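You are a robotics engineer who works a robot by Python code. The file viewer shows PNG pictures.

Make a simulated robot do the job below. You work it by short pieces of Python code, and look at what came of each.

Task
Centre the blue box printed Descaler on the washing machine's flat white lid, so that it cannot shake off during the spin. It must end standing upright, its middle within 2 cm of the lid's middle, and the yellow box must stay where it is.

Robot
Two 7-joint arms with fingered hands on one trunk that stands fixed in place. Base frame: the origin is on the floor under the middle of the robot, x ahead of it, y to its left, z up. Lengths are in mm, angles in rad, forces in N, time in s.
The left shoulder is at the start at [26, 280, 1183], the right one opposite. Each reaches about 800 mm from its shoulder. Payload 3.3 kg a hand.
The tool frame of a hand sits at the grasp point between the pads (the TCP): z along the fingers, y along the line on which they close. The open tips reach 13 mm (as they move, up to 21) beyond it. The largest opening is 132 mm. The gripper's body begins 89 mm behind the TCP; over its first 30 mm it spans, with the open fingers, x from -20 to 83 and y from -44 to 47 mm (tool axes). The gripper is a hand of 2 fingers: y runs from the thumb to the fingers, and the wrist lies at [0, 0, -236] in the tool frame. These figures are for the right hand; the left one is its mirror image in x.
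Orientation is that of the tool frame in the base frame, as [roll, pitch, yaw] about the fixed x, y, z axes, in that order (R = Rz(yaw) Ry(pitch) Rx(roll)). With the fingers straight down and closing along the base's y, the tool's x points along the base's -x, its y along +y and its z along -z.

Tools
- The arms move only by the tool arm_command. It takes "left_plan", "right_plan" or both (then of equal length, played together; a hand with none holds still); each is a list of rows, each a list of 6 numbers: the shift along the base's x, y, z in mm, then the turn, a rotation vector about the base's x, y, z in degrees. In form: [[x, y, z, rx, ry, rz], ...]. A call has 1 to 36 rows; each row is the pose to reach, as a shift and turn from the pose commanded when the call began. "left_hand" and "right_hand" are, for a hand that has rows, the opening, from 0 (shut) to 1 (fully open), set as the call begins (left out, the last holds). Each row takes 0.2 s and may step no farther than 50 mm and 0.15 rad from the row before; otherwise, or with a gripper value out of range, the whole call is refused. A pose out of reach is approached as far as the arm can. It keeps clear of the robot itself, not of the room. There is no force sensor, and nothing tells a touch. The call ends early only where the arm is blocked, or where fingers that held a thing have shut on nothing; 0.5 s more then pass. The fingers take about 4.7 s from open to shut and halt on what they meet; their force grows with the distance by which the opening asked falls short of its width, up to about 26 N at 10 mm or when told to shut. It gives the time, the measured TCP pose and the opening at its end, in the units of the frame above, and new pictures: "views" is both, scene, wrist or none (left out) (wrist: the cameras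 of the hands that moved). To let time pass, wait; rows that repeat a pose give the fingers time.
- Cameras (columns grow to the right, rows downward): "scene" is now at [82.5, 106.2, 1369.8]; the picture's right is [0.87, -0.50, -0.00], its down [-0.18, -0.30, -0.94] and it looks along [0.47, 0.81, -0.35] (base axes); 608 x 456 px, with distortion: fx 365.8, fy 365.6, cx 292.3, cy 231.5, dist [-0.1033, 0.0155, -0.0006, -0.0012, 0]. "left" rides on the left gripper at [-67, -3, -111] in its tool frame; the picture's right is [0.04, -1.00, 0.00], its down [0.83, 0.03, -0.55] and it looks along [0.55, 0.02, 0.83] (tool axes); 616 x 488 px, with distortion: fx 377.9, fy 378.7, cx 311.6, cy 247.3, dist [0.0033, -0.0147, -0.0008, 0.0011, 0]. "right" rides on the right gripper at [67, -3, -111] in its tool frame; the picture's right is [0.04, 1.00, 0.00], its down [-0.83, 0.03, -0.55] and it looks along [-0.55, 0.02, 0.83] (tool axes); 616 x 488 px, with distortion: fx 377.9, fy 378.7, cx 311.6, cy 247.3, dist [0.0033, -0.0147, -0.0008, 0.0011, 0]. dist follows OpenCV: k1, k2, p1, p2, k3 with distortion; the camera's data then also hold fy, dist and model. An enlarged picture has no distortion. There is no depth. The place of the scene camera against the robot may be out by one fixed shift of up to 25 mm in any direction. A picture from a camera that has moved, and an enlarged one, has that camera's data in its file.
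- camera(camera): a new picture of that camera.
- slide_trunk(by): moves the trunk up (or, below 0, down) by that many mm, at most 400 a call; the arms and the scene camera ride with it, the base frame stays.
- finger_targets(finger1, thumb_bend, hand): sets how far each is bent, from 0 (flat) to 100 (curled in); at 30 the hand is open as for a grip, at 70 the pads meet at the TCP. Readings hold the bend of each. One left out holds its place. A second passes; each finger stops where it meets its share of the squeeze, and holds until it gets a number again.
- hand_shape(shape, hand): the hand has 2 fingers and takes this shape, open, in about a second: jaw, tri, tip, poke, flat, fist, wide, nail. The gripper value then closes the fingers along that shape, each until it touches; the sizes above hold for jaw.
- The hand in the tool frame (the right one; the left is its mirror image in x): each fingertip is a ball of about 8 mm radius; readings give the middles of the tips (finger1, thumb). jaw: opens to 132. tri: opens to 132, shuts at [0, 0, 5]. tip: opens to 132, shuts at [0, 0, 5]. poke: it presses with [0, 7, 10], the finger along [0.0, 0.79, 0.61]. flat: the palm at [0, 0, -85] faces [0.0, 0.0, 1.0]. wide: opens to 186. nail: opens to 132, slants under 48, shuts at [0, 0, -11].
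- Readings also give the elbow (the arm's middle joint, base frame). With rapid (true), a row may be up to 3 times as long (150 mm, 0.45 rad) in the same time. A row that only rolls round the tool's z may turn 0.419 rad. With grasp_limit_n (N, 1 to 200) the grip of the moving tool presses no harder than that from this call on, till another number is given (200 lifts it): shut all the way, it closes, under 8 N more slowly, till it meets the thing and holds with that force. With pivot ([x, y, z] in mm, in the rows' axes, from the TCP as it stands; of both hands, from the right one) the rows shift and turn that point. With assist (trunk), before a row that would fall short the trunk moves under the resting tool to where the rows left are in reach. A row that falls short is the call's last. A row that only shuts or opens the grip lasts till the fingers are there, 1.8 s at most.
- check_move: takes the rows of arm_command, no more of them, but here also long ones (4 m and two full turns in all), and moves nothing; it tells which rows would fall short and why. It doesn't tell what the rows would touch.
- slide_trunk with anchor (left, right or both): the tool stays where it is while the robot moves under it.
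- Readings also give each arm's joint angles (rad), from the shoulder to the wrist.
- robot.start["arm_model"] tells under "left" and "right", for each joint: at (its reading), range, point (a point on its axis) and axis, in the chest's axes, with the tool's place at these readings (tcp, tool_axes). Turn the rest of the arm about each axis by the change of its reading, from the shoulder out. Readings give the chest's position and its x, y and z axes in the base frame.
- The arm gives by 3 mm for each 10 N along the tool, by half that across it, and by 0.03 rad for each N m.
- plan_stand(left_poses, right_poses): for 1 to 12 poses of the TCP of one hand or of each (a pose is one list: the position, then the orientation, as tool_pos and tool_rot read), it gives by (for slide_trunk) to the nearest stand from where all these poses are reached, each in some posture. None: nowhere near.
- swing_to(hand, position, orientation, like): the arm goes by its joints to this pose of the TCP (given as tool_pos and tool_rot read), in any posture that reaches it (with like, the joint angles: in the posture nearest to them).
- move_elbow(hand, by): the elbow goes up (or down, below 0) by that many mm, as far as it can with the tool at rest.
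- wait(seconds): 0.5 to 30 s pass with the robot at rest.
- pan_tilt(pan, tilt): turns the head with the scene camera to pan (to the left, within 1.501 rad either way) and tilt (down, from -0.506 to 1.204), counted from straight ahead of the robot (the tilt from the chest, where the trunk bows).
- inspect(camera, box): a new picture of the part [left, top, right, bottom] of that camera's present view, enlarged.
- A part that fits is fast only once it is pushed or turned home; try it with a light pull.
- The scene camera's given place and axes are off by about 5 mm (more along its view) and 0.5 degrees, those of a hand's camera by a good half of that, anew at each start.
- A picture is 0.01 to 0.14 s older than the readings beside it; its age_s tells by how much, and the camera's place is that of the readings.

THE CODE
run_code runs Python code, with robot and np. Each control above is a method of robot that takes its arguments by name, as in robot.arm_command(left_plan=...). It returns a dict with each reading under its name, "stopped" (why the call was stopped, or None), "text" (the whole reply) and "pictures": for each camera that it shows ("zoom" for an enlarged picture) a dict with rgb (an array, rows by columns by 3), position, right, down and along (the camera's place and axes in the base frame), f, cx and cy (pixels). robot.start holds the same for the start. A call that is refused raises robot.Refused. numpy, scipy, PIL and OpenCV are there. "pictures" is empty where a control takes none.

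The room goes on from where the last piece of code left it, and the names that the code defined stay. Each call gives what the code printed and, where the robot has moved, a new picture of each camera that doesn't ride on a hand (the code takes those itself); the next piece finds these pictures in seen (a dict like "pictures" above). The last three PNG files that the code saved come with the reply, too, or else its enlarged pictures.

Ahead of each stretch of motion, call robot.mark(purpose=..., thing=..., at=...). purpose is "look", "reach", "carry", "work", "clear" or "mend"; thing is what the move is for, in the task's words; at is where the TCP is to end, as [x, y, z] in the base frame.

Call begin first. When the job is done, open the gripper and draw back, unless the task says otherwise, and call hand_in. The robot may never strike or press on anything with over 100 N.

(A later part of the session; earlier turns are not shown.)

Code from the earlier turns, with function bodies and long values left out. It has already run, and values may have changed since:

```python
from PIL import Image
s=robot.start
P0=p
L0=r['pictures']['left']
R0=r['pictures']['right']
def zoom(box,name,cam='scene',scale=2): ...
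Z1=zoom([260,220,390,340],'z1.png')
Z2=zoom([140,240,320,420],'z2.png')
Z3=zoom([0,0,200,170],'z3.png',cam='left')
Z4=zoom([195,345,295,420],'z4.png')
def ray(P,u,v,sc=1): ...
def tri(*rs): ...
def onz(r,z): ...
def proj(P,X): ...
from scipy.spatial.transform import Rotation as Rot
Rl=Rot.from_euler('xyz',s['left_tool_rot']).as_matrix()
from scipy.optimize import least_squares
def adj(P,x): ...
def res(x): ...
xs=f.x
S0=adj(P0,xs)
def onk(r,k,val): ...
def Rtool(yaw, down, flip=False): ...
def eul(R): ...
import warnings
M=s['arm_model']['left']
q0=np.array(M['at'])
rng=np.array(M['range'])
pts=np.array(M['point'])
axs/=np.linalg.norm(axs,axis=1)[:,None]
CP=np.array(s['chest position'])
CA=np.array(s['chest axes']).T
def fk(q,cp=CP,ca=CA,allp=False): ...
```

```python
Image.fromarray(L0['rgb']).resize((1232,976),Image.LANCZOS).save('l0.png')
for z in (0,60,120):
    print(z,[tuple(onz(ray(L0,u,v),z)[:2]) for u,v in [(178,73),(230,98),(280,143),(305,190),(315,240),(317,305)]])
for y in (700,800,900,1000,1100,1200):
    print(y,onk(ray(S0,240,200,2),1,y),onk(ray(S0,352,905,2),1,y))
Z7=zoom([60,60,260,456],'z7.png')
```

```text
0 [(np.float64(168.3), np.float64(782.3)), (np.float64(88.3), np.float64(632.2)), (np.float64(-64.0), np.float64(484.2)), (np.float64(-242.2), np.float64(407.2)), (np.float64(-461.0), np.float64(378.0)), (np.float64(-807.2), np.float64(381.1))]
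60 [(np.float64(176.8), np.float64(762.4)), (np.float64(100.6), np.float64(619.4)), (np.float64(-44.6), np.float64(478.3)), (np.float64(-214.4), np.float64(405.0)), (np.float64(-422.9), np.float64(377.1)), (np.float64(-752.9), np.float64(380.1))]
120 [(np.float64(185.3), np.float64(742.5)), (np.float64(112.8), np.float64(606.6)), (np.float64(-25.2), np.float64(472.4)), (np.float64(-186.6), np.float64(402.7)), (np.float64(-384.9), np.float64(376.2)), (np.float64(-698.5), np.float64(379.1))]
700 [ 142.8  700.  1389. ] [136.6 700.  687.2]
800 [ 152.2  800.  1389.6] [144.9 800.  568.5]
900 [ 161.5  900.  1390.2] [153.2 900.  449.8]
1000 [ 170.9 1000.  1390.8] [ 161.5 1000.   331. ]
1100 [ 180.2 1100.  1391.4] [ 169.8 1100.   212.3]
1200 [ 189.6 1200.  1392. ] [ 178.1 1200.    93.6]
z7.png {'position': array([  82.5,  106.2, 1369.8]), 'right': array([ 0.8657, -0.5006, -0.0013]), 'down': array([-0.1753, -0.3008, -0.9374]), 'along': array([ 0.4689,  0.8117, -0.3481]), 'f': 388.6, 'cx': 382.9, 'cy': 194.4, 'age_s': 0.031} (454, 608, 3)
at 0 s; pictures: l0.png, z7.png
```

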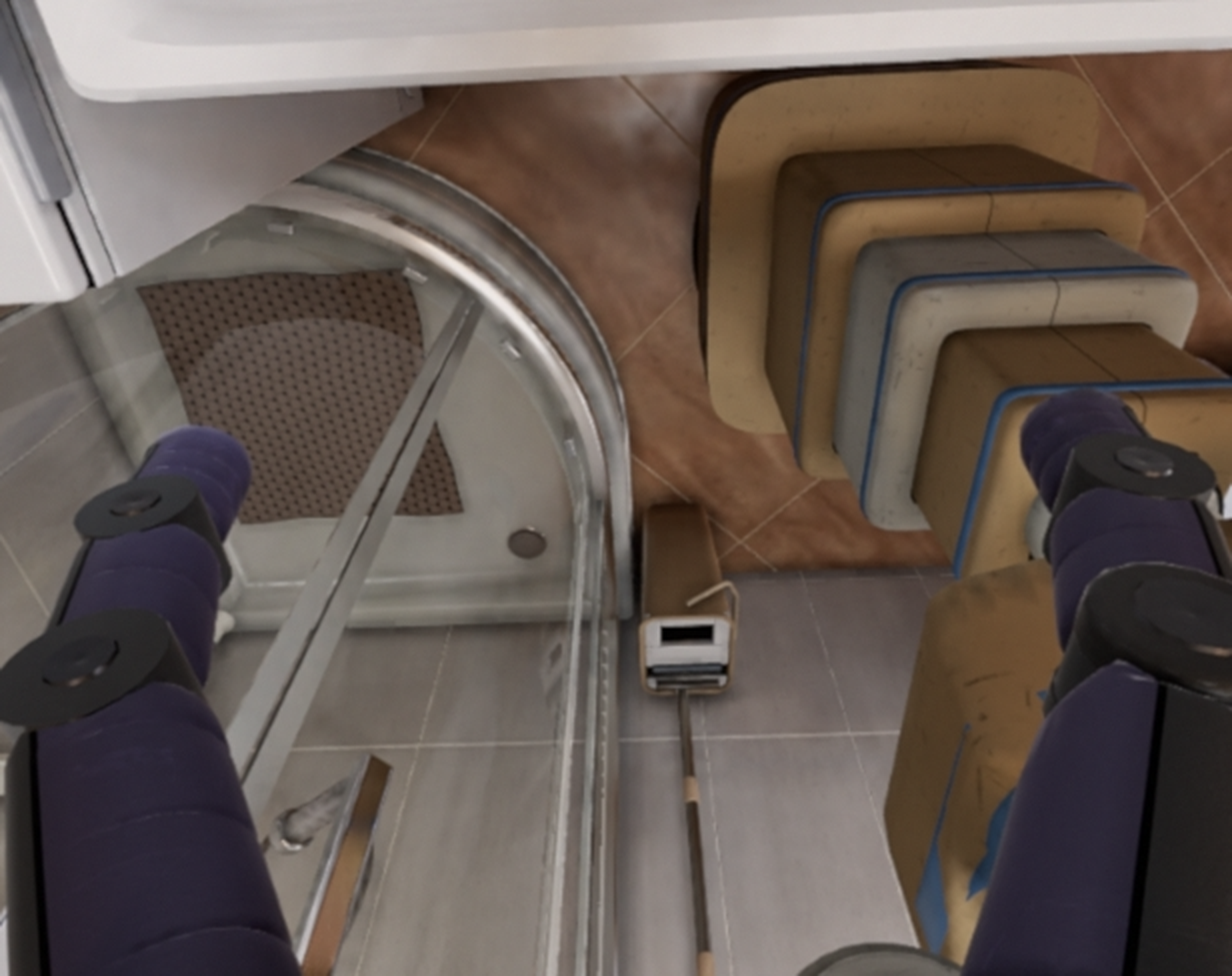

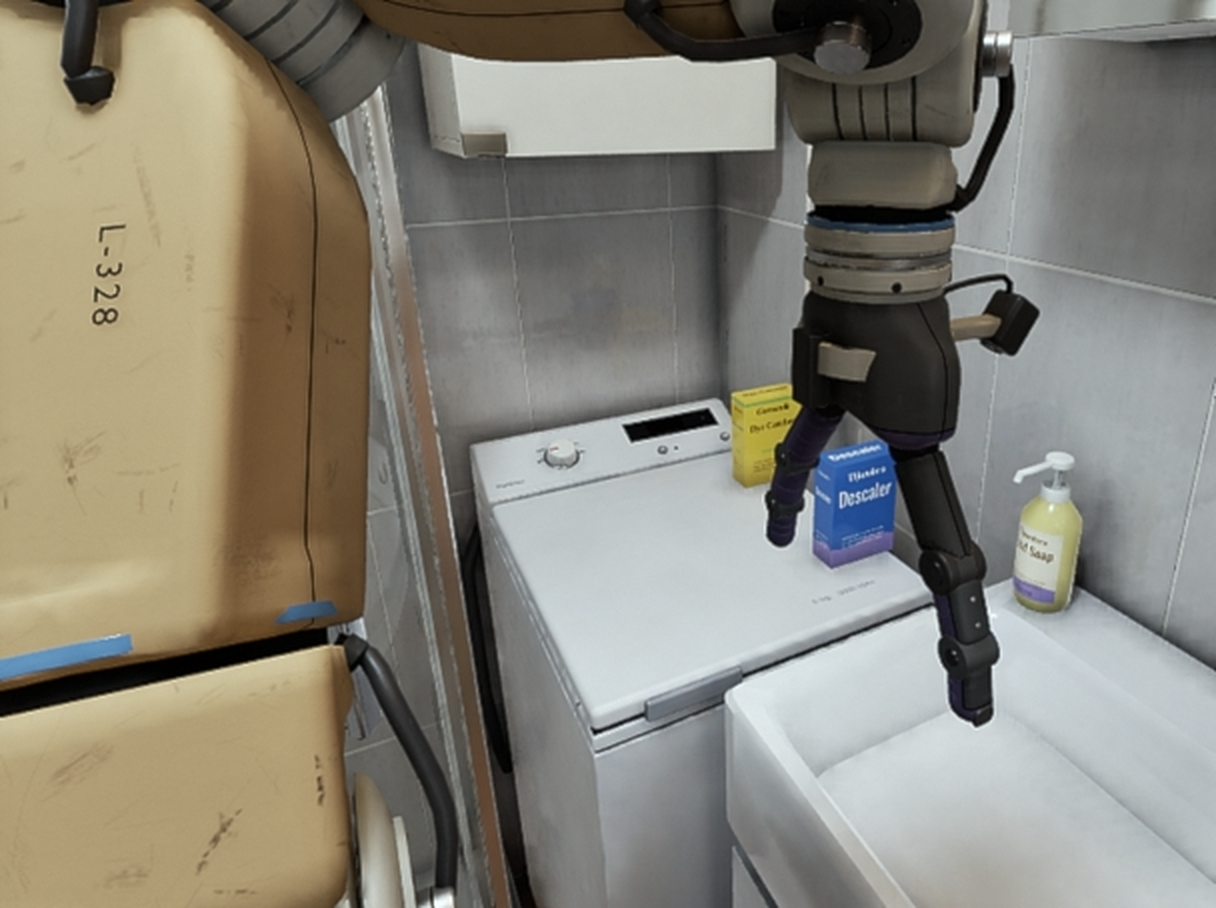

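```python
np.set_printoptions(suppress=True,precision=3,linewidth=160)
for z in (100,150,200):
    print(z,np.array([onz(ray(L0,u,v,2),z)[:2] for u,v in [(300,195),(400,235),(480,288),(550,360),(590,430),(605,500)]]).tolist())
for z in (850,900,950,1000,1050):
    print(z,onz(ray(L0,380,762,2),z),onz(ray(L0,285,830,2),z))
print(tri(ray(L0,380,762,2),ray(adj(Z2,xs),20,750,2)))
Z8=zoom([90,350,250,488],'z8.png',cam='left')
Z9=zoom([80,320,190,420],'z9.png')
```

```text
100 [[120.7, 848.3], [57.2, 711.7], [-28.9, 601.8], [-154.7, 502.5], [-289.4, 444.3], [-438.8, 425.8]]
150 [[130.4, 827.5], [69.6, 696.7], [-12.9, 591.5], [-133.3, 496.5], [-262.3, 440.7], [-405.3, 423.0]]
200 [[140.0, 806.7], [82.0, 681.7], [3.2, 581.2], [-111.9, 490.4], [-235.1, 437.1], [-371.8, 420.2]]
850 [-206.9  597.2  850. ] [-305.1  711.3  850. ]
900 [-141.7  569.3  900. ] [-228.4  670.   900. ]
950 [-76.5 541.4 950. ] [-151.7  628.7  950. ]
1000 [ -11.4  513.5 1000. ] [ -75.1  587.5 1000. ]
1050 [  53.8  485.6 1050. ] [   1.6  546.2 1050. ]
(array([  67.8,  483.9, 1069.9]), [9.3, 9.3])
z8.png {'position': array([ 348.8,  359.3, 1276.4]), 'right': array([-0.04 , -0.999,  0.   ]), 'down': array([-0.833,  0.033,  0.552]), 'along': array([-0.551,  0.022, -0.834]), 'f': 1317.4, 'cx': 805.5, 'cy': -357.6, 'age_s': 0.021} (488, 616, 3)
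z9.png {'position': array([  82.5,  106.2, 1369.8]), 'right': array([ 0.866, -0.501, -0.001]), 'down': array([-0.175, -0.301, -0.937]), 'along': array([ 0.469,  0.812, -0.348]), 'f': 1490.9, 'cx': 976.2, 'cy': -366.3, 'age_s': 0.031} (454, 608, 3)
at 0 s; pictures: z8.png, z9.png
```

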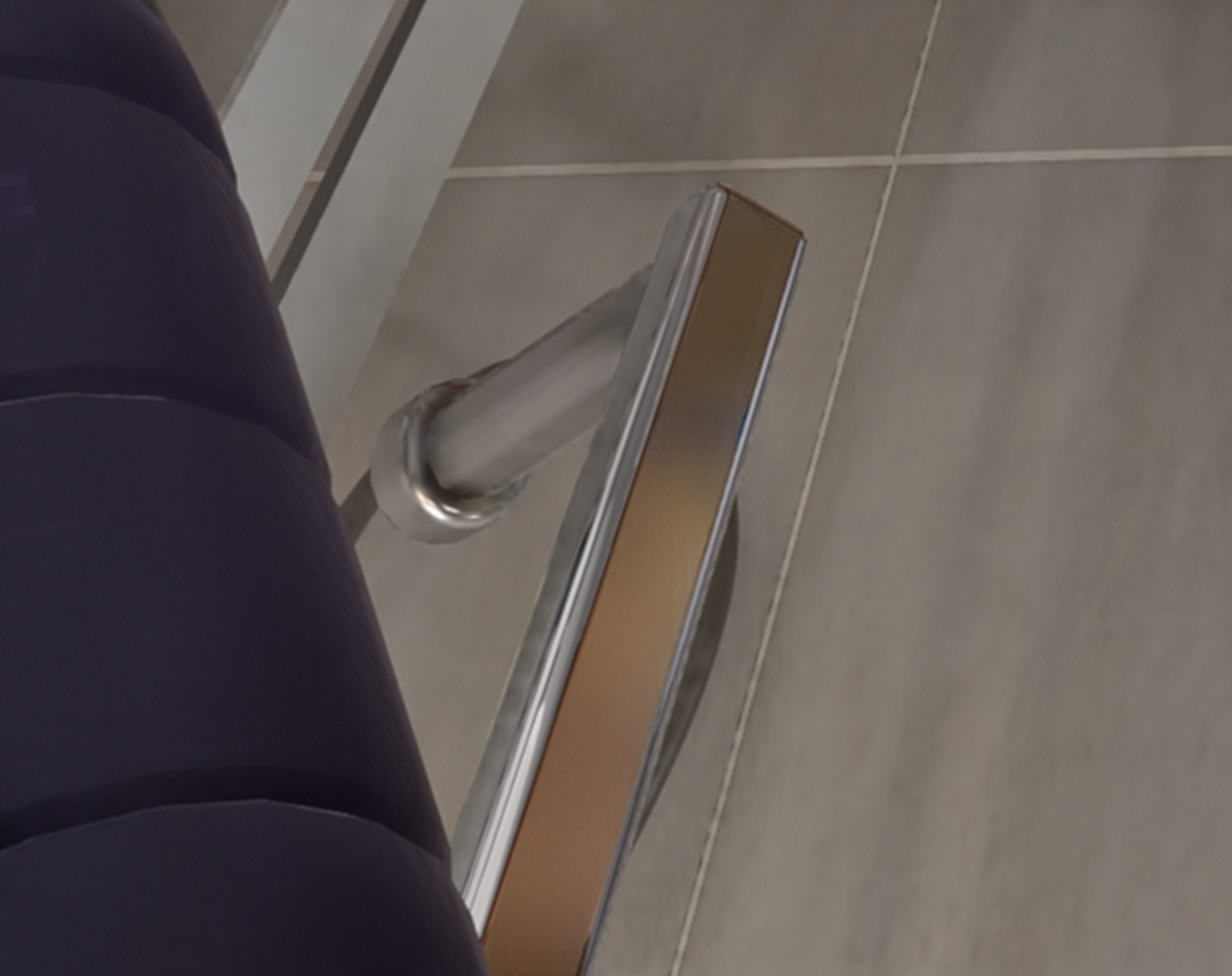

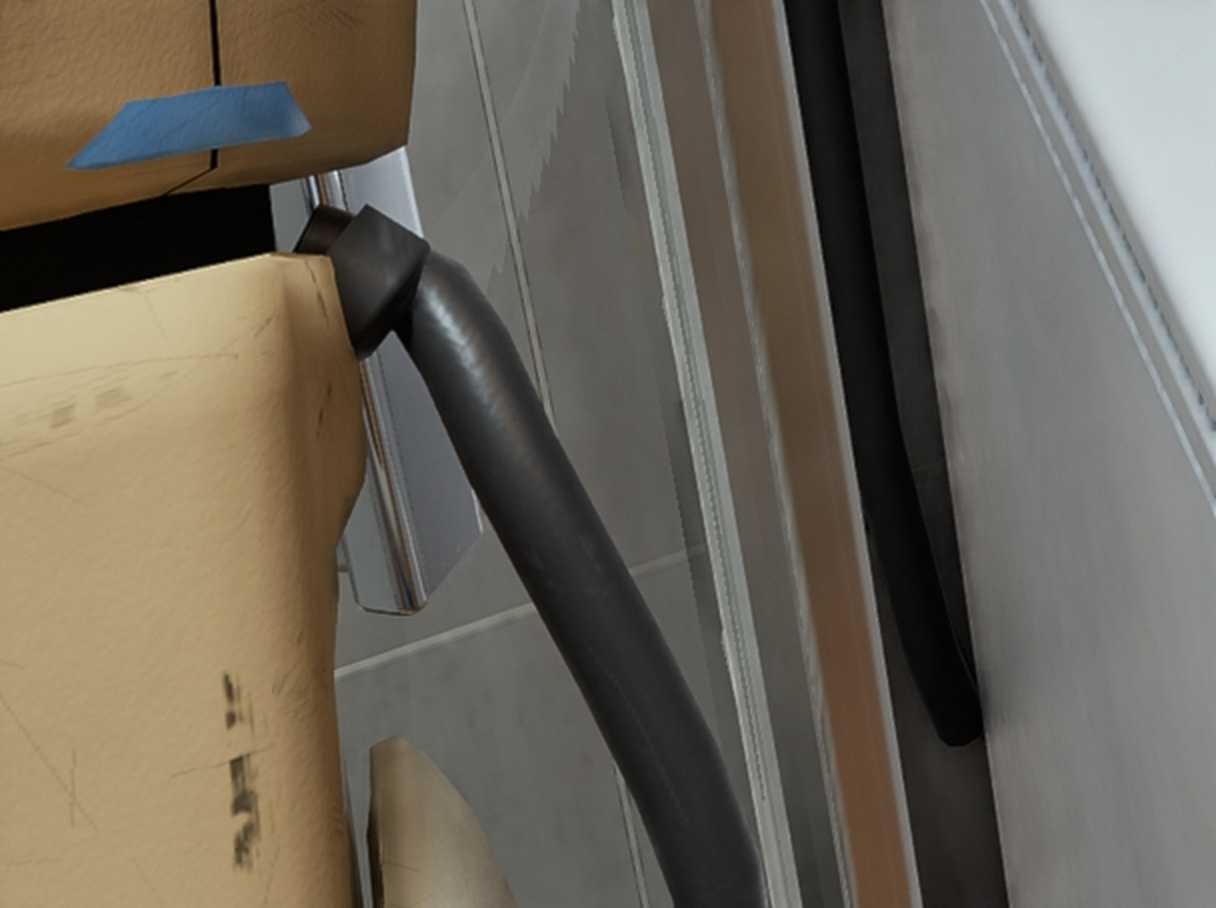

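```python
for z in (980,1000,1020): print(onz(ray(adj(Z9,xs),480,530,2),z),onz(ray(adj(Z9,xs),420,605,2),z))
def jac(q,cp):
    p,R=fk(q,cp);J=np.zeros((6,7))
    for i in range(7):
        d=q.copy();d[i]+=1e-5;p2,R2=fk(d,cp)
        J[:3,i]=(p2-p)/1e-5/1000;J[3:,i]=Rot.from_matrix(R2@np.linalg.inv(R)).as_rotvec()/1e-5*0.3
    return p,R,J
def ik(q,p,R,cp,w=0.003):
    q=np.clip(q,rng[:,0]+1e-4,rng[:,1]-1e-4)
    def f(x):
        a,B=fk(x,cp);return np.r_[(a-p)/1000,Rot.from_matrix(B@R.T).as_rotvec()*0.3,w*(x-q)]
    r=least_squares(f,q,bounds=(rng[:,0],rng[:,1]));return r.x,np.linalg.norm(r.fun[:6])*1000
from scipy.spatial.transform import Slerp
def path(p0,R0,p1,R1,n,via=None):
    sl=Slerp([0,1],Rot.from_matrix([R0,R1]));o=[]
    for t in np.linspace(0,1,n+1)[1:]:
        u=0.5*t+0.5*(3*t*t-2*t**3)
        p=(1-u)*np.array(p0)+u*np.array(p1) if via is None else (1-u)**2*np.array(p0)+2*u*(1-u)*np.array(via)+u*u*np.array(p1)
        o.append((p,sl(u).as_matrix()))
    return o
def rows(p0,R0,pl): return [[float(v) for v in np.r_[p-p0,np.degrees(Rot.from_matrix(R@R0.T).as_rotvec())]] for p,R in pl]
p_s=np.array(s['left_tool_pos'])
pl=path(p_s,Rl,[475,715,1150],Rtool(22,14),16,via=[430,520,1170])
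q=q0.copy()
for p,R in pl:
    q,e=ik(q,p,R,CP);P=fk(q,CP,allp=True)[2];print(p.round(),q.round(2),round(e,1),P[3].round(),P[4].round(),P[5].round())
r=robot.check_move(left_plan=rows(p_s,Rl,pl));print(r)
```

```text
[ 68.4 623.6 980. ] [ 57.4 609.2 980. ]
[  69.4  598.4 1000. ] [  58.9  584.7 1000. ]
[  70.3  573.1 1020. ] [  60.4  560.2 1020. ]
[ 294.  374. 1165.] [-0.05  2.54  0.53  1.92 -1.39  0.97 -2.35] 0.0 [  69.  435. 1428.] [ 239.  330. 1438.] [ 282.  372. 1401.]
[ 307.  389. 1165.] [-0.03  2.51  0.51  1.91 -1.37  0.9  -2.35] 0.0 [  65.  443. 1424.] [ 238.  343. 1439.] [ 281.  384. 1400.]
[ 322.  407. 1165.] [-0.01  2.47  0.48  1.9  -1.36  0.82 -2.35] 0.0 [  61.  453. 1417.] [ 236.  358. 1438.] [ 279.  398. 1398.]
[ 338.  428. 1166.] [ 0.01  2.42  0.45  1.9  -1.34  0.72 -2.35] 0.0 [  56.  465. 1409.] [ 233.  376. 1435.] [ 277.  414. 1393.]
[ 355.  451. 1166.] [ 0.04  2.36  0.42  1.9  -1.31  0.6  -2.36] 0.0 [  50.  478. 1398.] [ 230.  396. 1429.] [ 274.  431. 1386.]
[ 372.  476. 1165.] [ 0.07  2.29  0.38  1.9  -1.28  0.48 -2.37] 0.0 [  45.  493. 1384.] [ 226.  418. 1422.] [ 270.  450. 1377.]
[ 389.  502. 1165.] [ 0.11  2.22  0.33  1.89 -1.25  0.35 -2.39] 0.0 [  39.  508. 1367.] [ 222.  441. 1411.] [ 267.  469. 1364.]
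[ 404.  529. 1164.] [ 0.15  2.13  0.28  1.89 -1.22  0.22 -2.43] 0.0 [  33.  524. 1346.] [ 217.  465. 1397.] [ 264.  489. 1349.]
[ 419.  557. 1162.] [ 0.22  2.03  0.22  1.88 -1.19  0.08 -2.49] 0.0 [  28.  539. 1321.] [ 213.  491. 1380.] [ 261.  510. 1332.]
[ 432.  585. 1161.] [ 0.31  1.92  0.14  1.86 -1.15 -0.05 -2.57] 0.0 [  24.  553. 1291.] [ 208.  517. 1360.] [ 259.  530. 1313.]
[ 443.  612. 1159.] [ 0.48  1.82 -0.01  1.83 -1.1  -0.16 -2.68] 0.1 [  21.  564. 1258.] [ 204.  543. 1337.] [ 258.  550. 1293.]
[ 453.  637. 1157.] [ 0.66  1.83 -0.31  1.81 -0.89 -0.2  -2.74] 0.1 [   9.  565. 1252.] [ 199.  563. 1312.] [ 258.  569. 1273.]
[ 460.  661. 1155.] [ 0.73  1.85 -0.52  1.78 -0.67 -0.22 -2.78] 0.0 [   1.  565. 1251.] [ 197.  580. 1287.] [ 258.  587. 1253.]
[ 467.  683. 1153.] [ 0.76  1.86 -0.66  1.74 -0.49 -0.23 -2.83] 0.0 [  -2.  565. 1247.] [ 195.  596. 1264.] [ 260.  604. 1235.]
[ 472.  701. 1151.] [ 0.77  1.85 -0.76  1.69 -0.34 -0.23 -2.86] 0.0 [  -0.  566. 1242.] [ 195.  608. 1244.] [ 261.  618. 1220.]
[ 475.  715. 1150.] [ 0.77  1.84 -0.82  1.65 -0.22 -0.22 -2.88] 0.0 [   2.  568. 1237.] [ 195.  618. 1228.] [ 262.  629. 1207.]
{'stopped': None, 'text': 'every row is in reach\nleft fingertips at the last pose, as now bent (base frame): [[450.0, 784.0, 1150.0], [506.0, 645.0, 1150.0]]', 'every row is in reach': '', 'left fingertips at the last pose, as now bent (base frame)': [[450.0, 784.0, 1150.0], [506.0, 645.0, 1150.0]], 'pictures': {}}
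at 0 s; pictures: scene
```

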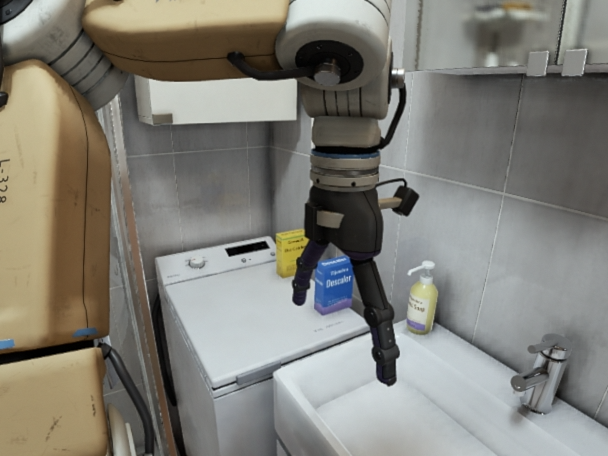

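```python
def rod(a,t):
    K=np.array([[0,-a[2],a[1]],[a[2],0,-a[0]],[-a[1],a[0],0]]);return np.eye(3)+np.sin(t)*K+(1-np.cos(t))*K@K
TA=np.array(M['tool_axes']).T;TC=np.array(M['tcp'])
def fk(q,cp=CP,ca=CA,allp=False):
    R=np.eye(3);t=np.zeros(3);P=[]
    for i in range(7):
        P.append(R@pts[i]+t)
        Ri=rod(axs[i],q[i]-q0[i])
        t=R@(pts[i]-Ri@pts[i])+t;R=R@Ri
    p=cp+ca@(R@TC+t);Rt=ca@R@TA
    if allp:return p,Rt,cp+np.array(P)@ca.T
    return p,Rt
def swiv(P):
    u=P[5]-P[1];u/=np.linalg.norm(u);up=np.array([0,0,1.])-u*u[2];up/=np.linalg.norm(up);out=np.cross(up,u)
    e=P[3]-P[1];return np.degrees(np.arctan2(e@out,e@up))
rs=np.random.RandomState(0)
def postures(p,R,cp,sw,n=8):
    out=[]
    for k in range(n):
        qi=rng[:,0]+rs.rand(7)*(rng[:,1]-rng[:,0])
        def f(x):
            a,B,P=fk(x,cp,allp=True);return np.r_[(a-p)/1000,Rot.from_matrix(B@R.T).as_rotvec()*0.3,0.1*np.radians((swiv(P)-sw+180)%360-180)]
        r=least_squares(f,qi,bounds=(rng[:,0],rng[:,1]),max_nfev=40)
        if np.linalg.norm(r.fun)<1e-3 and not any(np.abs(r.x-o).max()<0.05 for o in out): out.append(r.x)
    return out
cp=CP+[0,0,-140]
for name,p,R in [('pre',[490,730,1000],Rtool(18,14)),('grasp',[570,759,975],Rtool(12,14)),('place',[416,868,975],Rtool(45,14))]:
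    print(name)
    for sw in (-150,-120,-60,-30,0,30,150,180):
        for q in postures(np.array(p),R,cp,sw):
            P=fk(q,cp,allp=True)[2];print(sw,q.round(2),P[3].round(),P[4].round(),P[5].round(),'margin',np.minimum(q-rng[:,0],rng[:,1]-q).min().round(2))
```

```text
pre
-150 [ 1.07  0.6   1.25  1.28 -1.26 -1.22  1.73] [226. 467. 937.] [231. 657. 999.] [ 272.  659. 1057.] margin 0.2
-120 [ 1.3   0.37  1.41  1.44 -0.61 -1.48  0.87] [277. 413. 971.] [ 268.  610. 1006.] [ 272.  659. 1057.] margin 0.52
-60 [ 1.9   0.46  1.53  1.27  1.29 -1.03 -1.3 ] [ 262.  437. 1117.] [ 257.  637. 1123.] [ 272.  659. 1057.] margin 0.18
-30 [ 2.21  0.55  1.85  1.31  1.17 -0.68 -1.64] [ 222.  457. 1170.] [ 230.  649. 1113.] [ 272.  659. 1057.] margin 0.3
0 [-0.61  2.44 -0.99  1.38  0.92 -0.37 -1.97] [ 161.  488. 1200.] [ 213.  650. 1096.] [ 272.  659. 1057.] margin 0.13
0 [ 2.54  0.71  2.15  1.38  0.92 -0.37 -1.97] [ 161.  488. 1200.] [ 213.  650. 1096.] [ 272.  659. 1057.] margin 0.41
30 [-0.25  2.21 -0.74  1.45  0.55 -0.15 -2.33] [  89.  526. 1190.] [ 207.  646. 1082.] [ 272.  659. 1057.] margin 0.35
150 [ 0.5   1.01  0.73  1.34 -1.07 -0.54  2.45] [108. 537. 928.] [ 202.  666. 1049.] [ 272.  659. 1057.] margin 0.39
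180 [ 0.81  0.78  0.97  1.28 -1.25 -0.87  2.12] [170. 503. 919.] [ 211.  669. 1023.] [ 272.  659. 1057.] margin 0.21
grasp
-150 [ 1.22  0.7   1.14  0.68 -0.61 -1.    1.01] [222. 488. 978.] [304. 670. 992.] [ 346.  711. 1032.] margin 0.65
-120 [ 1.36  0.57  1.31  0.81 -0.21 -1.16  0.48] [251. 462. 995.] [ 324.  648. 1010.] [ 346.  711. 1032.] margin 0.77
-60 [ 1.72  0.64  1.61  0.64  0.68 -0.94 -0.65] [ 241.  478. 1069.] [ 324.  660. 1076.] [ 346.  711. 1032.] margin 0.61
-30 [ 1.84  0.74  1.85  0.53  0.82 -0.7  -0.96] [ 219.  498. 1081.] [ 309.  676. 1081.] [ 346.  711. 1032.] margin 0.5
0 [ 1.91  0.84  2.16  0.46  0.88 -0.43 -1.24] [ 199.  514. 1081.] [ 293.  690. 1075.] [ 346.  711. 1032.] margin 0.41
150 [ 1.16  0.95  0.54  0.48 -0.87 -0.52  1.63] [180. 526. 998.] [ 279.  699. 1013.] [ 346.  711. 1032.] margin 0.44
180 [ 1.16  0.83  0.88  0.56 -0.79 -0.77  1.35] [197. 511. 983.] [288. 688. 997.] [ 346.  711. 1032.] margin 0.53
place
-150 [ 0.93  0.61  1.13  1.28 -0.27 -1.    1.14] [208. 470. 913.] [236. 653. 989.] [ 254.  706. 1032.] margin 1.01
-120 [ 1.24  0.5   1.29  1.29  0.11 -1.03  0.43] [256. 444. 965.] [ 264.  637. 1016.] [ 254.  706. 1032.] margin 0.9
-60 [ 1.89  0.54  1.71  1.24  0.56 -0.77 -0.78] [ 253.  454. 1106.] [ 250.  652. 1078.] [ 254.  706. 1032.] margin 0.85
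-30 [ 2.2   0.65  1.98  1.24  0.54 -0.59 -1.26] [ 210.  478. 1156.] [ 228.  663. 1083.] [ 254.  706. 1032.] margin 0.58
0 [ 2.53  0.82  2.24  1.26  0.4  -0.43 -1.72] [ 149.  510. 1178.] [ 212.  670. 1076.] [ 254.  706. 1032.] margin 0.33
30 [-0.26  2.1  -0.69  1.28  0.18 -0.33 -2.18] [  84.  542. 1162.] [ 202.  672. 1067.] [ 254.  706. 1032.] margin 0.47
150 [ 0.34  1.01  0.78  1.24 -0.56 -0.69  2.26] [ 87. 539. 919.] [ 190.  683. 1012.] [ 254.  706. 1032.] margin 0.74
180 [ 0.64  0.8   0.96  1.25 -0.51 -0.87  1.75] [146. 505. 899.] [207. 672. 991.] [ 254.  706. 1032.] margin 0.96
at 0 s; pictures: none, as the robot has not moved
```

```python
P=fk(q0,allp=True)[2]
def segray(a,b,r):
    o,d=r;X=a+np.linspace(0,1,100)[:,None]*(b-a);return np.linalg.norm(np.cross(X-o,d),axis=1).min().round()
print('upper arm radius',[segray(P[1],P[3],ray(S0,u,v,2)) for u,v in[(220,300),(218,660),(212,880),(250,170)]])
print('forearm',[segray(P[3],P[4],ray(S0,u,v,2)) for u,v in[(350,163),(500,160)]],'wrist',[segray(P[5],P[6],ray(S0,u,v,2)) for u,v in[(808,155),(605,220),(780,50)]])
G=np.array([[130.4,827.5],[69.6,696.7],[-12.9,591.5],[-133.3,496.5],[-262.3,440.7],[-405.3,423.0]])
gc=least_squares(lambda x:np.linalg.norm(G-x[:2],axis=1)-x[2],[-400,950,550]).x;print(gc)
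H=np.array([[66,590],[-8,512]])
def clear(q,cp):
    p,R,P=fk(q,cp,allp=True);ch=[P[1],P[3],P[4],P[5],p]
    X=np.concatenate([a+np.linspace(0,1,15)[:,None]*(b-a) for a,b in zip(ch,ch[1:])])
    return round(float((np.linalg.norm(X[:,:2]-gc[:2],axis=1)-gc[2]).min())),round(float(min(np.linalg.norm(X[:,:2]-h,axis=1).min() for h in H)))
def post(p,R,cp,sw,qi=np.array([-0.7,2.4,-1.0,1.2,0.8,-0.4,-1.8])):
    def f(x):
        a,B,P=fk(x,cp,allp=True);return np.r_[(a-np.array(p))/1000,Rot.from_matrix(B@R.T).as_rotvec()*0.3,0.002*np.radians((swiv(P)-sw+180)%360-180)]
    r=least_squares(f,qi,bounds=(rng[:,0],rng[:,1]),max_nfev=200);return r.x,np.linalg.norm(r.fun[:6])*1000
def show(name,q,cp,e=0):
    P=fk(q,cp,allp=True)[2];print(name,q.round(2),'err',round(e,1),'sw',round(swiv(P)),'elb',P[3].round(),'clr',clear(q,cp),'mar',np.minimum(q-rng[:,0],rng[:,1]-q).min().round(2))
show('start',q0,CP)
for dz in (-150,-200,-260,-320):
    cp=CP+[0,0,dz];print(dz)
    for name,p,R in [('pre',[495,735,1000],Rtool(16,10)),('grasp',[570,759,975],Rtool(12,10)),('place',[416,868,975],Rtool(45,10)),('back',[350,800,1010],Rtool(45,10))]:
        for sw in (-15,5):
            q,e=post(p,R,cp,sw);show(name,q,cp,e)
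```

```text
upper arm radius [np.float64(47.0), np.float64(42.0), np.float64(36.0), np.float64(57.0)]
forearm [np.float64(37.0), np.float64(39.0)] wrist [np.float64(46.0), np.float64(34.0), np.float64(50.0)]
[-417.777  992.898  571.479]
start [-0.05  2.56  0.56  1.94 -1.4   1.03 -2.33] err 0 sw 43 elb [  69.  429. 1432.] clr (173, 113) mar 0.01
-150
pre [-0.82  2.47 -1.14  1.25  1.12 -0.58 -1.79] err 0.0 sw -15 elb [ 193.  482. 1165.] clr (145, 141) mar 0.09
pre [-0.6   2.36 -0.95  1.3   0.96 -0.36 -2.02] err 0.0 sw 5 elb [ 151.  503. 1177.] clr (136, 110) mar 0.21
grasp [-1.15  2.23 -0.64  0.54  0.87 -0.26 -1.58] err 0.2 sw 16 elb [ 186.  523. 1074.] clr (183, 138) mar 0.0
grasp [-1.15  2.22 -0.63  0.54  0.87 -0.25 -1.59] err 0.1 sw 17 elb [ 185.  523. 1074.] clr (182, 137) mar 0.0
place [-0.78  2.41 -1.02  1.27  0.48 -0.59 -1.5 ] err 0.0 sw -15 elb [ 181.  494. 1161.] clr (143, 133) mar 0.16
place [-0.56  2.28 -0.87  1.28  0.4  -0.5  -1.81] err 0.0 sw 5 elb [ 137.  516. 1167.] clr (131, 95) mar 0.29
back [-0.43  2.57 -1.24  1.78  0.71 -0.7  -1.87] err 0.0 sw -8 elb [ 136.  462. 1235.] clr (106, 76) mar 0.0
back [-0.25  2.5  -1.16  1.8   0.59 -0.64 -2.02] err 0.0 sw 5 elb [  95.  477. 1239.] clr (101, 62) mar 0.07
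-200
pre [-0.72  2.53 -1.22  1.23  1.11 -0.49 -1.7 ] err 0.0 sw -15 elb [ 185.  470. 1140.] clr (145, 137) mar 0.04
pre [-0.5   2.43 -1.01  1.29  0.93 -0.28 -1.93] err 0.0 sw 5 elb [ 143.  489. 1152.] clr (137, 108) mar 0.13
grasp [-1.15  2.37 -1.23  0.51  0.88 -0.58 -1.07] err 0.0 sw -15 elb [ 205.  503. 1048.] clr (205, 163) mar 0.01
grasp [-1.09  2.3  -0.99  0.48  0.9  -0.38 -1.27] err 0.0 sw 5 elb [ 192.  513. 1047.] clr (191, 147) mar 0.06
place [-0.68  2.47 -1.11  1.26  0.5  -0.49 -1.48] err 0.0 sw -15 elb [ 174.  481. 1136.] clr (142, 129) mar 0.09
place [-0.46  2.36 -0.93  1.28  0.38 -0.4  -1.78] err 0.0 sw 5 elb [ 130.  503. 1143.] clr (133, 95) mar 0.21
back [-0.09  2.57 -1.13  1.78  0.44 -0.5  -2.  ] err 0.0 sw 11 elb [  64.  461. 1210.] clr (104, 56) mar 0.0
back [-0.09  2.57 -1.13  1.78  0.44 -0.5  -2.  ] err 0.0 sw 11 elb [  64.  461. 1210.] clr (104, 56) mar 0.0
-260
pre [-0.59  2.57 -1.24  1.15  1.06 -0.33 -1.61] err 0.0 sw -10 elb [ 166.  462. 1105.] clr (143, 127) mar 0.0
pre [-0.43  2.5  -1.06  1.2   0.9  -0.16 -1.8 ] err 0.0 sw 5 elb [ 135.  475. 1114.] clr (138, 106) mar 0.06
grasp [-0.82  2.19 -0.36  0.53  0.7   0.25 -1.85] err 0.2 sw 43 elb [ 163.  525. 1009.] clr (172, 117) mar 0.33
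grasp [-0.82  2.18 -0.35  0.53  0.69  0.25 -1.85] err 0.1 sw 43 elb [ 163.  525. 1009.] clr (172, 117) mar 0.33
place [-0.59  2.54 -1.19  1.2   0.52 -0.35 -1.42] err 0.0 sw -15 elb [ 165.  469. 1099.] clr (141, 125) mar 0.03
place [-0.38  2.44 -0.98  1.23  0.35 -0.25 -1.73] err 0.0 sw 5 elb [ 123.  488. 1106.] clr (134, 95) mar 0.13
back [ 0.17  2.57 -0.97  1.72  0.15 -0.3  -2.09] err 0.0 sw 27 elb [   9.  459. 1154.] clr (103, 45) mar 0.0
back [ 0.17  2.57 -0.97  1.72  0.15 -0.3  -2.09] err 0.0 sw 27 elb [   9.  459. 1154.] clr (103, 45) mar 0.0
-320
pre [-0.46  2.57 -1.2   1.01  0.99 -0.13 -1.53] err 0.0 sw -2 elb [ 143.  462. 1061.] clr (140, 114) mar 0.0
pre [-0.4   2.54 -1.11  1.04  0.92 -0.05 -1.63] err 0.0 sw 5 elb [ 131.  466. 1064.] clr (138, 106) mar 0.02
grasp [-0.72  2.15  0.16  0.51  0.22  0.56 -2.33] err 0.1 sw 58 elb [157. 522. 965.] clr (172, 114) mar 0.41
grasp [-0.72  2.15  0.16  0.51  0.22  0.57 -2.34] err 0.1 sw 59 elb [158. 522. 965.] clr (172, 114) mar 0.41
place [-0.52  2.57 -1.24  1.08  0.53 -0.18 -1.37] err 0.0 sw -13 elb [ 153.  462. 1054.] clr (138, 118) mar 0.0
place [-0.34  2.49 -1.    1.11  0.34 -0.08 -1.66] err 0.0 sw 5 elb [ 118.  476. 1061.] clr (135, 96) mar 0.07
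back [ 0.28  2.57 -0.81  1.6  -0.07 -0.12 -2.13] err 0.0 sw 37 elb [ -13.  457. 1094.] clr (97, 37) mar 0.0
back [ 0.28  2.57 -0.81  1.6  -0.07 -0.12 -2.13] err 0.0 sw 37 elb [ -13.  457. 1094.] clr (97, 37) mar 0.0
at 0 s; pictures: none, as the robot has not moved
```

```python
print('sink front',[onz(ray(R0,u,v),918) for u,v in[(272,142),(600,155),(275,405),(600,412)]])
pA=np.array([497,735,1170.]);RA=Rtool(22,12)
qA,e=post(pA,RA,CP,-15);show('A',qA,CP,e)
for t in np.linspace(0,1,11):
    q=q0+(qA-q0)*t;p,R,P=fk(q,allp=True);print(p.round(),R[:,2].round(2),'elb',P[3].round(),'wr',P[5].round(),clear(q,CP),'tips',(p+R@[0,83,13]).round(),(p+R@[0,-83,13]).round(),'cam',(p+R@[-85,0,-115]).round())
for yaw in (8,10,12):
  for dz in (-160,-180):
    q,e=post([570,759,975],Rtool(yaw,10),CP+[0,0,dz],10);show(f'g {yaw} {dz}',q,CP+[0,0,dz],e)
```

```text
sink front [array([320.9, -13.3, 918. ]), array([320.5, 267.6, 918. ]), array([687.3, -15.4, 918. ]), array([686.3, 441.3, 918. ])]
A [-0.66  2.57 -1.07  1.4   0.89 -0.48 -1.78] err 0.0 sw -10 elb [ 184.  461. 1352.] clr (168, 147) mar 0.0
[ 280.  361. 1166.] [ 0.  0. -1.] elb [  69.  429. 1432.] wr [ 279.  360. 1402.] (173, 113) tips [ 280.  444. 1153.] [ 280.  278. 1153.] cam [ 365.  361. 1281.]
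[ 334.  389. 1138.] [ 0.09  0.01 -1.  ] elb [  86.  432. 1426.] wr [ 312.  387. 1373.] (182, 123) tips [ 332.  472. 1125.] [ 338.  306. 1125.] cam [ 408.  391. 1260.]
[ 384.  424. 1111.] [ 0.2   0.03 -0.98] elb [ 102.  436. 1420.] wr [ 337.  418. 1343.] (190, 134) tips [ 379.  507. 1099.] [ 393.  342. 1098.] cam [ 444.  428. 1241.]
[ 428.  465. 1088.] [ 0.31  0.06 -0.95] elb [ 116.  439. 1412.] wr [ 353.  450. 1312.] (198, 144) tips [ 419.  548. 1077.] [ 444.  384. 1075.] cam [ 471.  469. 1224.]
[ 463.  513. 1072.] [ 0.43  0.12 -0.89] elb [ 129.  443. 1404.] wr [ 361.  485. 1283.] (204, 153) tips [ 451.  595. 1063.] [ 487.  433. 1059.] cam [ 488.  515. 1213.]
[ 489.  564. 1065.] [ 0.54  0.19 -0.82] elb [ 141.  447. 1395.] wr [ 361.  519. 1258.] (210, 160) tips [ 473.  646. 1057.] [ 520.  487. 1052.] cam [ 494.  560. 1208.]
[ 506.  615. 1068.] [ 0.64  0.26 -0.72] elb [ 152.  450. 1386.] wr [ 353.  552. 1238.] (215, 164) tips [ 485.  696. 1062.] [ 543.  540. 1056.] cam [ 489.  603. 1210.]
[ 513.  661. 1082.] [ 0.73  0.33 -0.6 ] elb [ 161.  453. 1377.] wr [ 340.  583. 1223.] (220, 166) tips [ 490.  741. 1077.] [ 554.  588. 1071.] cam [ 476.  641. 1219.]
[ 512.  698. 1105.] [ 0.8   0.37 -0.47] elb [ 169.  456. 1368.] wr [ 323.  610. 1216.] (220, 163) tips [ 489.  779. 1101.] [ 556.  627. 1097.] cam [ 457.  670. 1234.]
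[ 506.  723. 1135.] [ 0.86  0.39 -0.33] elb [ 177.  459. 1360.] wr [ 303.  632. 1214.] (196, 156) tips [ 484.  804. 1133.] [ 551.  652. 1130.] cam [ 434.  689. 1254.]
[ 497.  735. 1170.] [ 0.91  0.37 -0.21] elb [ 184.  461. 1352.] wr [ 283.  648. 1219.] (168, 147) tips [ 478.  817. 1167.] [ 540.  663. 1167.] cam [ 409.  699. 1277.]
g 8 -160 [-1.15  1.97  0.42  0.6   0.49  0.4  -2.43] err 0.2 sw 62 elb [ 150.  545. 1046.] clr (151, 95) mar 0.0
g 8 -180 [-1.09  2.01  0.26  0.56  0.57  0.39 -2.29] err 0.1 sw 61 elb [ 154.  542. 1035.] clr (157, 100) mar 0.06
g 10 -160 [-1.15  2.1  -0.16  0.49  0.79  0.11 -1.91] err 0.2 sw 46 elb [ 168.  536. 1052.] clr (167, 115) mar 0.0
g 10 -180 [-1.07  2.1  -0.2   0.51  0.78  0.14 -1.91] err 0.1 sw 46 elb [ 166.  535. 1043.] clr (167, 114) mar 0.08
g 12 -160 [-1.15  2.26 -0.77  0.53  0.88 -0.32 -1.47] err 0.0 sw 10 elb [ 190.  519. 1070.] clr (187, 143) mar 0.0
g 12 -180 [-1.1   2.27 -0.83  0.51  0.89 -0.31 -1.42] err 0.0 sw 10 elb [ 189.  517. 1059.] clr (187, 143) mar 0.05
at 0 s; pictures: none, as the robot has not moved
```

```python
print('soap base',onz(ray(S0,840,650,2),918))
sb=onz(ray(S0,840,650,2),918)
print('soap top',onk(ray(S0,857,523,2),1,sb[1]),'nozzle',onk(ray(S0,816,547,2),1,sb[1]))
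def swingrep(qa,qb,cp):
    Z=[];C=[];Sd=[]
    for t in np.linspace(0,1,21):
        q=qa+(qb-qa)*t;p,R=fk(q,cp);Z.append(p[2]);C.append(clear(q,cp));Sd.append(np.linalg.norm((p+R@[0,-83,13])[:2]-[595,545]))
    return 'dip',round(min(Z[0],Z[-1])-min(Z)),'minz',round(min(Z)),'clr',np.min(C,0),'soap',round(min(Sd))
for p,yaw,down in [([497,735,1130],22,20),([490,735,1130],30,30),([470,720,1130],35,40),([470,700,1130],30,40),([490,720,1130],20,30),([490,735,1100],25,25),([480,735,1110],30,30)]:
    for sw in (-10,10):
        q,e=post(p,Rtool(yaw,down),CP,sw);show(f'{p} {yaw} {down}',q,CP,e);print('    ',swingrep(q0,q,CP))
print('rows')
for pe,Re,via in [([470,700,1130],Rtool(30,40),[450,500,1130]),([490,720,1130],Rtool(20,30),[480,520,1120])]:
    q=q0.copy()
    for i,(p,R) in enumerate(path(p_s,Rl,pe,Re,16,via=via)):
        q,e=ik(q,p,R,CP)
        if i%3==0:show(str(p.round()),q,CP,e)
```

```text
soap base [664.9 553.7 918. ]
soap top [ 661.6  553.7 1073.2] nozzle [ 603.7  553.7 1061.1]
[497, 735, 1130] 22 20 [-0.7   2.55 -1.03  1.36  0.83 -0.35 -1.75] err 0.0 sw -10 elb [ 188.  463. 1344.] clr (176, 153) mar 0.01
     ('dip', 77, 'minz', 1053, 'clr', array([173, 113]), 'soap', 55)
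[497, 735, 1130] 22 20 [-0.48  2.41 -0.82  1.41  0.6  -0.2  -2.  ] err 0.0 sw 10 elb [ 142.  490. 1352.] clr (170, 118) mar 0.15
     ('dip', 50, 'minz', 1080, 'clr', array([170, 113]), 'soap', 51)
[490, 735, 1130] 30 30 [-0.49  2.57 -0.8   1.42  0.38 -0.05 -1.79] err 0.0 sw 3 elb [ 158.  457. 1376.] clr (208, 152) mar 0.0
     ('dip', 51, 'minz', 1079, 'clr', array([173, 113]), 'soap', 68)
[490, 735, 1130] 30 30 [-0.42  2.51 -0.72  1.43  0.27 -0.02 -1.88] err 0.0 sw 10 elb [ 143.  468. 1375.] clr (196, 138) mar 0.06
     ('dip', 41, 'minz', 1089, 'clr', array([173, 113]), 'soap', 65)
[470, 720, 1130] 35 40 [-0.36  2.57 -0.63  1.45  0.03  0.19 -1.83] err 0.0 sw 11 elb [ 136.  454. 1392.] clr (201, 148) mar 0.0
     ('dip', 32, 'minz', 1098, 'clr', array([173, 113]), 'soap', 83)
[470, 720, 1130] 35 40 [-0.36  2.57 -0.63  1.45  0.03  0.19 -1.83] err 0.0 sw 11 elb [ 136.  454. 1392.] clr (201, 148) mar 0.0
     ('dip', 32, 'minz', 1098, 'clr', array([173, 113]), 'soap', 83)
[470, 700, 1130] 30 40 [-0.31  2.57 -0.65  1.51  0.08  0.18 -1.91] err 0.0 sw 13 elb [ 125.  454. 1397.] clr (193, 141) mar 0.0
     ('dip', 30, 'minz', 1100, 'clr', array([173, 113]), 'soap', 85)
[470, 700, 1130] 30 40 [-0.31  2.57 -0.65  1.51  0.08  0.18 -1.91] err 0.0 sw 13 elb [ 125.  454. 1397.] clr (193, 141) mar 0.0
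     ('dip', 30, 'minz', 1100, 'clr', array([173, 113]), 'soap', 85)
[490, 720, 1130] 20 30 [-0.58  2.57 -0.99  1.34  0.75 -0.04 -1.77] err 0.0 sw -4 elb [ 171.  460. 1364.] clr (181, 147) mar 0.0
     ('dip', 61, 'minz', 1069, 'clr', array([173, 113]), 'soap', 65)
[490, 720, 1130] 20 30 [-0.43  2.47 -0.82  1.38  0.52  0.05 -1.96] err 0.0 sw 10 elb [ 138.  478. 1368.] clr (177, 122) mar 0.09
     ('dip', 42, 'minz', 1088, 'clr', array([173, 113]), 'soap', 65)
[490, 735, 1100] 25 25 [-0.7   2.57 -0.98  1.41  0.73 -0.3  -1.74] err 0.0 sw -10 elb [ 192.  460. 1345.] clr (188, 161) mar 0.0
     ('dip', 60, 'minz', 1040, 'clr', array([173, 113]), 'soap', 65)
[490, 735, 1100] 25 25 [-0.49  2.42 -0.77  1.45  0.48 -0.18 -1.99] err 0.0 sw 10 elb [ 145.  489. 1351.] clr (179, 123) mar 0.15
     ('dip', 34, 'minz', 1066, 'clr', array([173, 113]), 'soap', 58)
[480, 735, 1110] 30 30 [-0.52  2.57 -0.85  1.47  0.44 -0.12 -1.79] err 0.0 sw 0 elb [ 164.  458. 1371.] clr (203, 152) mar 0.0
     ('dip', 47, 'minz', 1063, 'clr', array([173, 113]), 'soap', 73)
[480, 735, 1110] 30 30 [-0.42  2.49 -0.74  1.48  0.3  -0.09 -1.91] err 0.0 sw 10 elb [ 141.  474. 1371.] clr (190, 132) mar 0.08
     ('dip', 34, 'minz', 1076, 'clr', array([173, 113]), 'soap', 70)
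rows
[ 295.  373. 1162.] [-0.07  2.55  0.53  1.91 -1.38  0.98 -2.34] err 0.0 sw 43 elb [  74.  433. 1429.] clr (174, 114) mar 0.02
[ 345.  421. 1152.] [-0.11  2.48  0.45  1.82 -1.33  0.77 -2.34] err 0.0 sw 46 elb [  83.  450. 1415.] clr (167, 110) mar 0.09
[ 398.  490. 1141.] [-0.13  2.37  0.36  1.73 -1.23  0.52 -2.35] err 0.0 sw 50 elb [  87.  476. 1393.] clr (151, 102) mar 0.19
[ 439.  569. 1134.] [-0.14  2.24  0.27  1.63 -1.11  0.27 -2.39] err 0.0 sw 54 elb [  84.  505. 1363.] clr (129, 87) mar 0.32
[ 462.  645. 1131.] [-0.13  2.11  0.19  1.52 -0.97  0.08 -2.47] err 0.0 sw 60 elb [  77.  529. 1330.] clr (107, 62) mar 0.46
[ 470.  700. 1130.] [-0.11  2.01  0.14  1.42 -0.86 -0.02 -2.55] err 0.0 sw 63 elb [  72.  543. 1306.] clr (93, 47) mar 0.46
[ 297.  374. 1161.] [-0.07  2.54  0.53  1.91 -1.38  0.97 -2.35] err 0.0 sw 44 elb [  74.  434. 1428.] clr (173, 113) mar 0.02
[ 355.  428. 1149.] [-0.1   2.45  0.44  1.82 -1.3   0.73 -2.38] err 0.0 sw 48 elb [  82.  458. 1409.] clr (161, 105) mar 0.12
[ 416.  503. 1137.] [-0.12  2.3   0.34  1.72 -1.17  0.44 -2.44] err 0.0 sw 54 elb [  83.  492. 1378.] clr (137, 93) mar 0.27
[ 461.  587. 1130.] [-0.1   2.11  0.24  1.61 -1.    0.19 -2.57] err 0.0 sw 62 elb [  73.  527. 1335.] clr (105, 64) mar 0.43
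[ 484.  665. 1128.] [-0.03  1.93  0.15  1.48 -0.82  0.03 -2.75] err 0.0 sw 71 elb [  60.  553. 1287.] clr (79, 36) mar 0.25
[ 490.  720. 1130.] [ 0.03  1.8   0.09  1.35 -0.68 -0.01 -2.91] err 0.0 sw 77 elb [  54.  564. 1251.] clr (66, 21) mar 0.1
at 0 s; pictures: none, as the robot has not moved
```

```python
pA=np.array([482,735,1135.]);RA=Rtool(29,33)
qA,e=post(pA,RA,CP,11);show('A',qA,CP,e);print(swingrep(q0,qA,CP))
def rep(r):
    q=np.array(r['left_joint angles']);cp=np.array(r['chest position'])
    print('stopped',r['stopped'],'t',r['time'],'pos',r['left_tool_pos'],'rot',r['left_tool_rot'],'gap',r['left_finger_gap'],'elbow',r['left_elbow'],'chest',cp,'right',r['right_tool_pos'])
    show('now',q,cp)
robot.mark(purpose='reach',thing='blue box printed Descaler',at=[570,759,975])
r=robot.swing_to(hand='left',position=[float(v) for v in pA],orientation=eul(RA),like=[float(v) for v in qA]);rep(r);rA=r
L1=robot.camera(camera='left')['pictures']['left'];Image.fromarray(L1['rgb']).resize((1232,976),Image.LANCZOS).save('l1.png')
```

```text
A [-0.39  2.51 -0.73  1.4   0.26  0.08 -1.9 ] err 0.0 sw 11 elb [ 136.  469. 1379.] clr (190, 132) mar 0.06
('dip', 40, 'minz', 1095, 'clr', array([173, 113]), 'soap', 72)
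stopped None t 2.9 pos [481.7, 734.5, 1134.6] rot [3.14, 0.988, -2.638] gap 131.8 elbow [111.9, 482.5, 1377.9] chest [   9.8    3.9 1182.7] right [284.1, 19.3, 1121.6]
now [-0.28  2.44 -0.62  1.43  0.09  0.1  -2.03] err 0 sw 21 elb [ 113.  484. 1377.] clr (164, 112) mar 0.13
at 3 s; pictures: scene, l1.png
```

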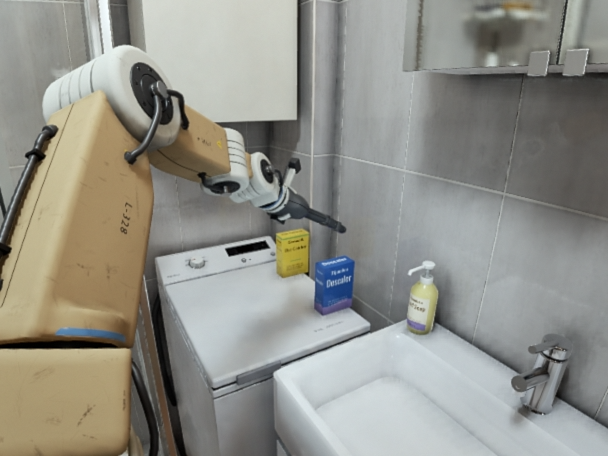

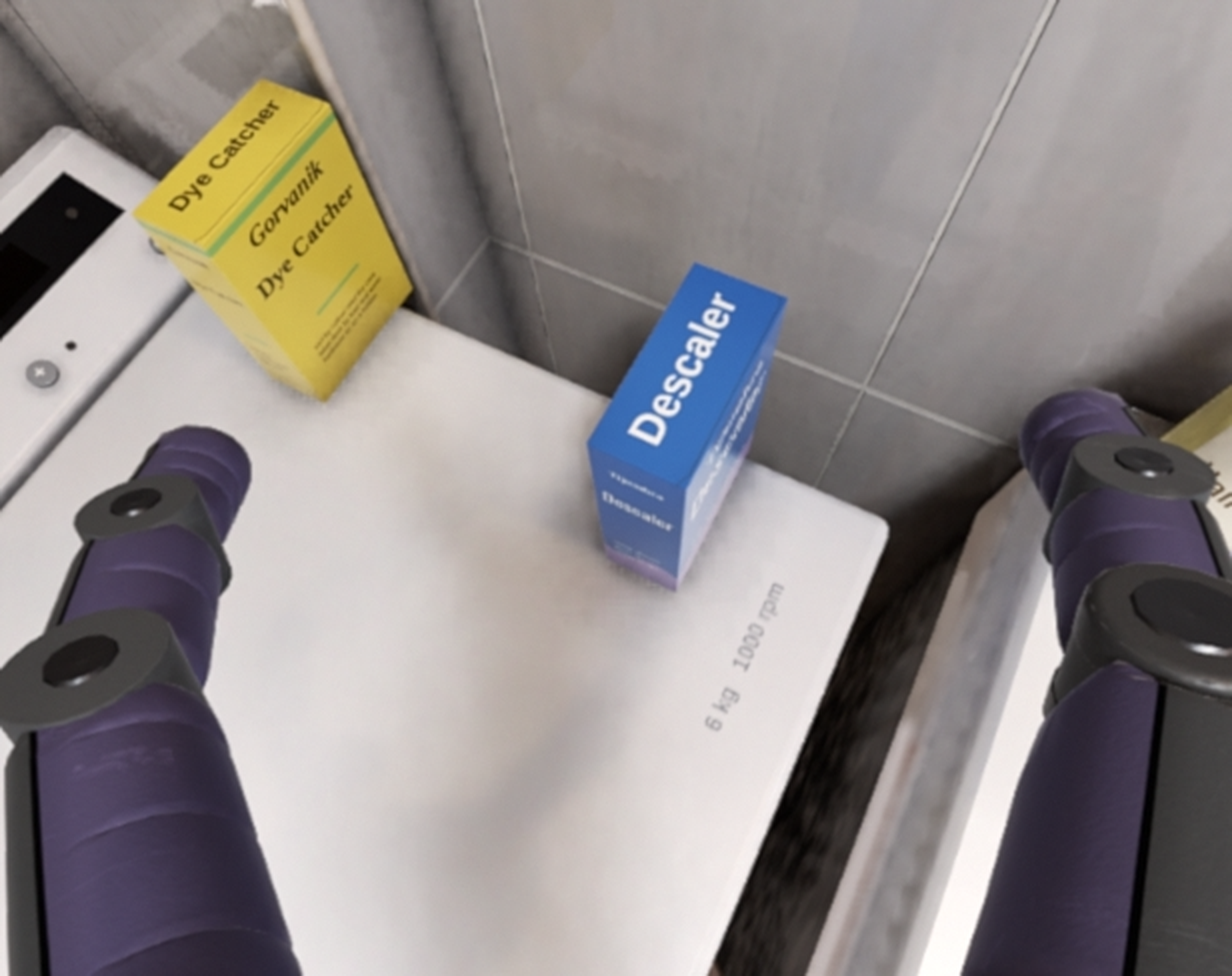

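```python
S1=seen['scene']
Za=zoom([255,220,385,340],'za.png')
Zb=zoom([145,215,385,405],'zb.png')
Zc=zoom([260,110,460,310],'zc.png',cam='left')
```

```text
za.png {'position': array([  82.8,  107.5, 1370. ]), 'right': array([ 0.866, -0.501, -0.001]), 'down': array([-0.175, -0.302, -0.937]), 'along': array([ 0.469,  0.811, -0.349]), 'f': 1362.2, 'cx': 198.5, 'cy': 43.0, 'age_s': 0.041} (454, 608, 3)
zb.png {'position': array([  82.8,  107.5, 1370. ]), 'right': array([ 0.866, -0.501, -0.001]), 'down': array([-0.175, -0.302, -0.937]), 'along': array([ 0.469,  0.811, -0.349]), 'f': 841.0, 'cx': 369.9, 'cy': 38.3, 'age_s': 0.041} (454, 608, 3)
zc.png {'position': array([ 434.2,  704.6, 1252.9]), 'right': array([ 0.464, -0.885, -0.034]), 'down': array([-0.821, -0.415, -0.392]), 'along': array([ 0.333,  0.209, -0.919]), 'f': 923.8, 'cx': 189.8, 'cy': 334.6, 'age_s': 0.031} (488, 616, 3)
at 3 s; pictures: za.png, zb.png, zc.png
```

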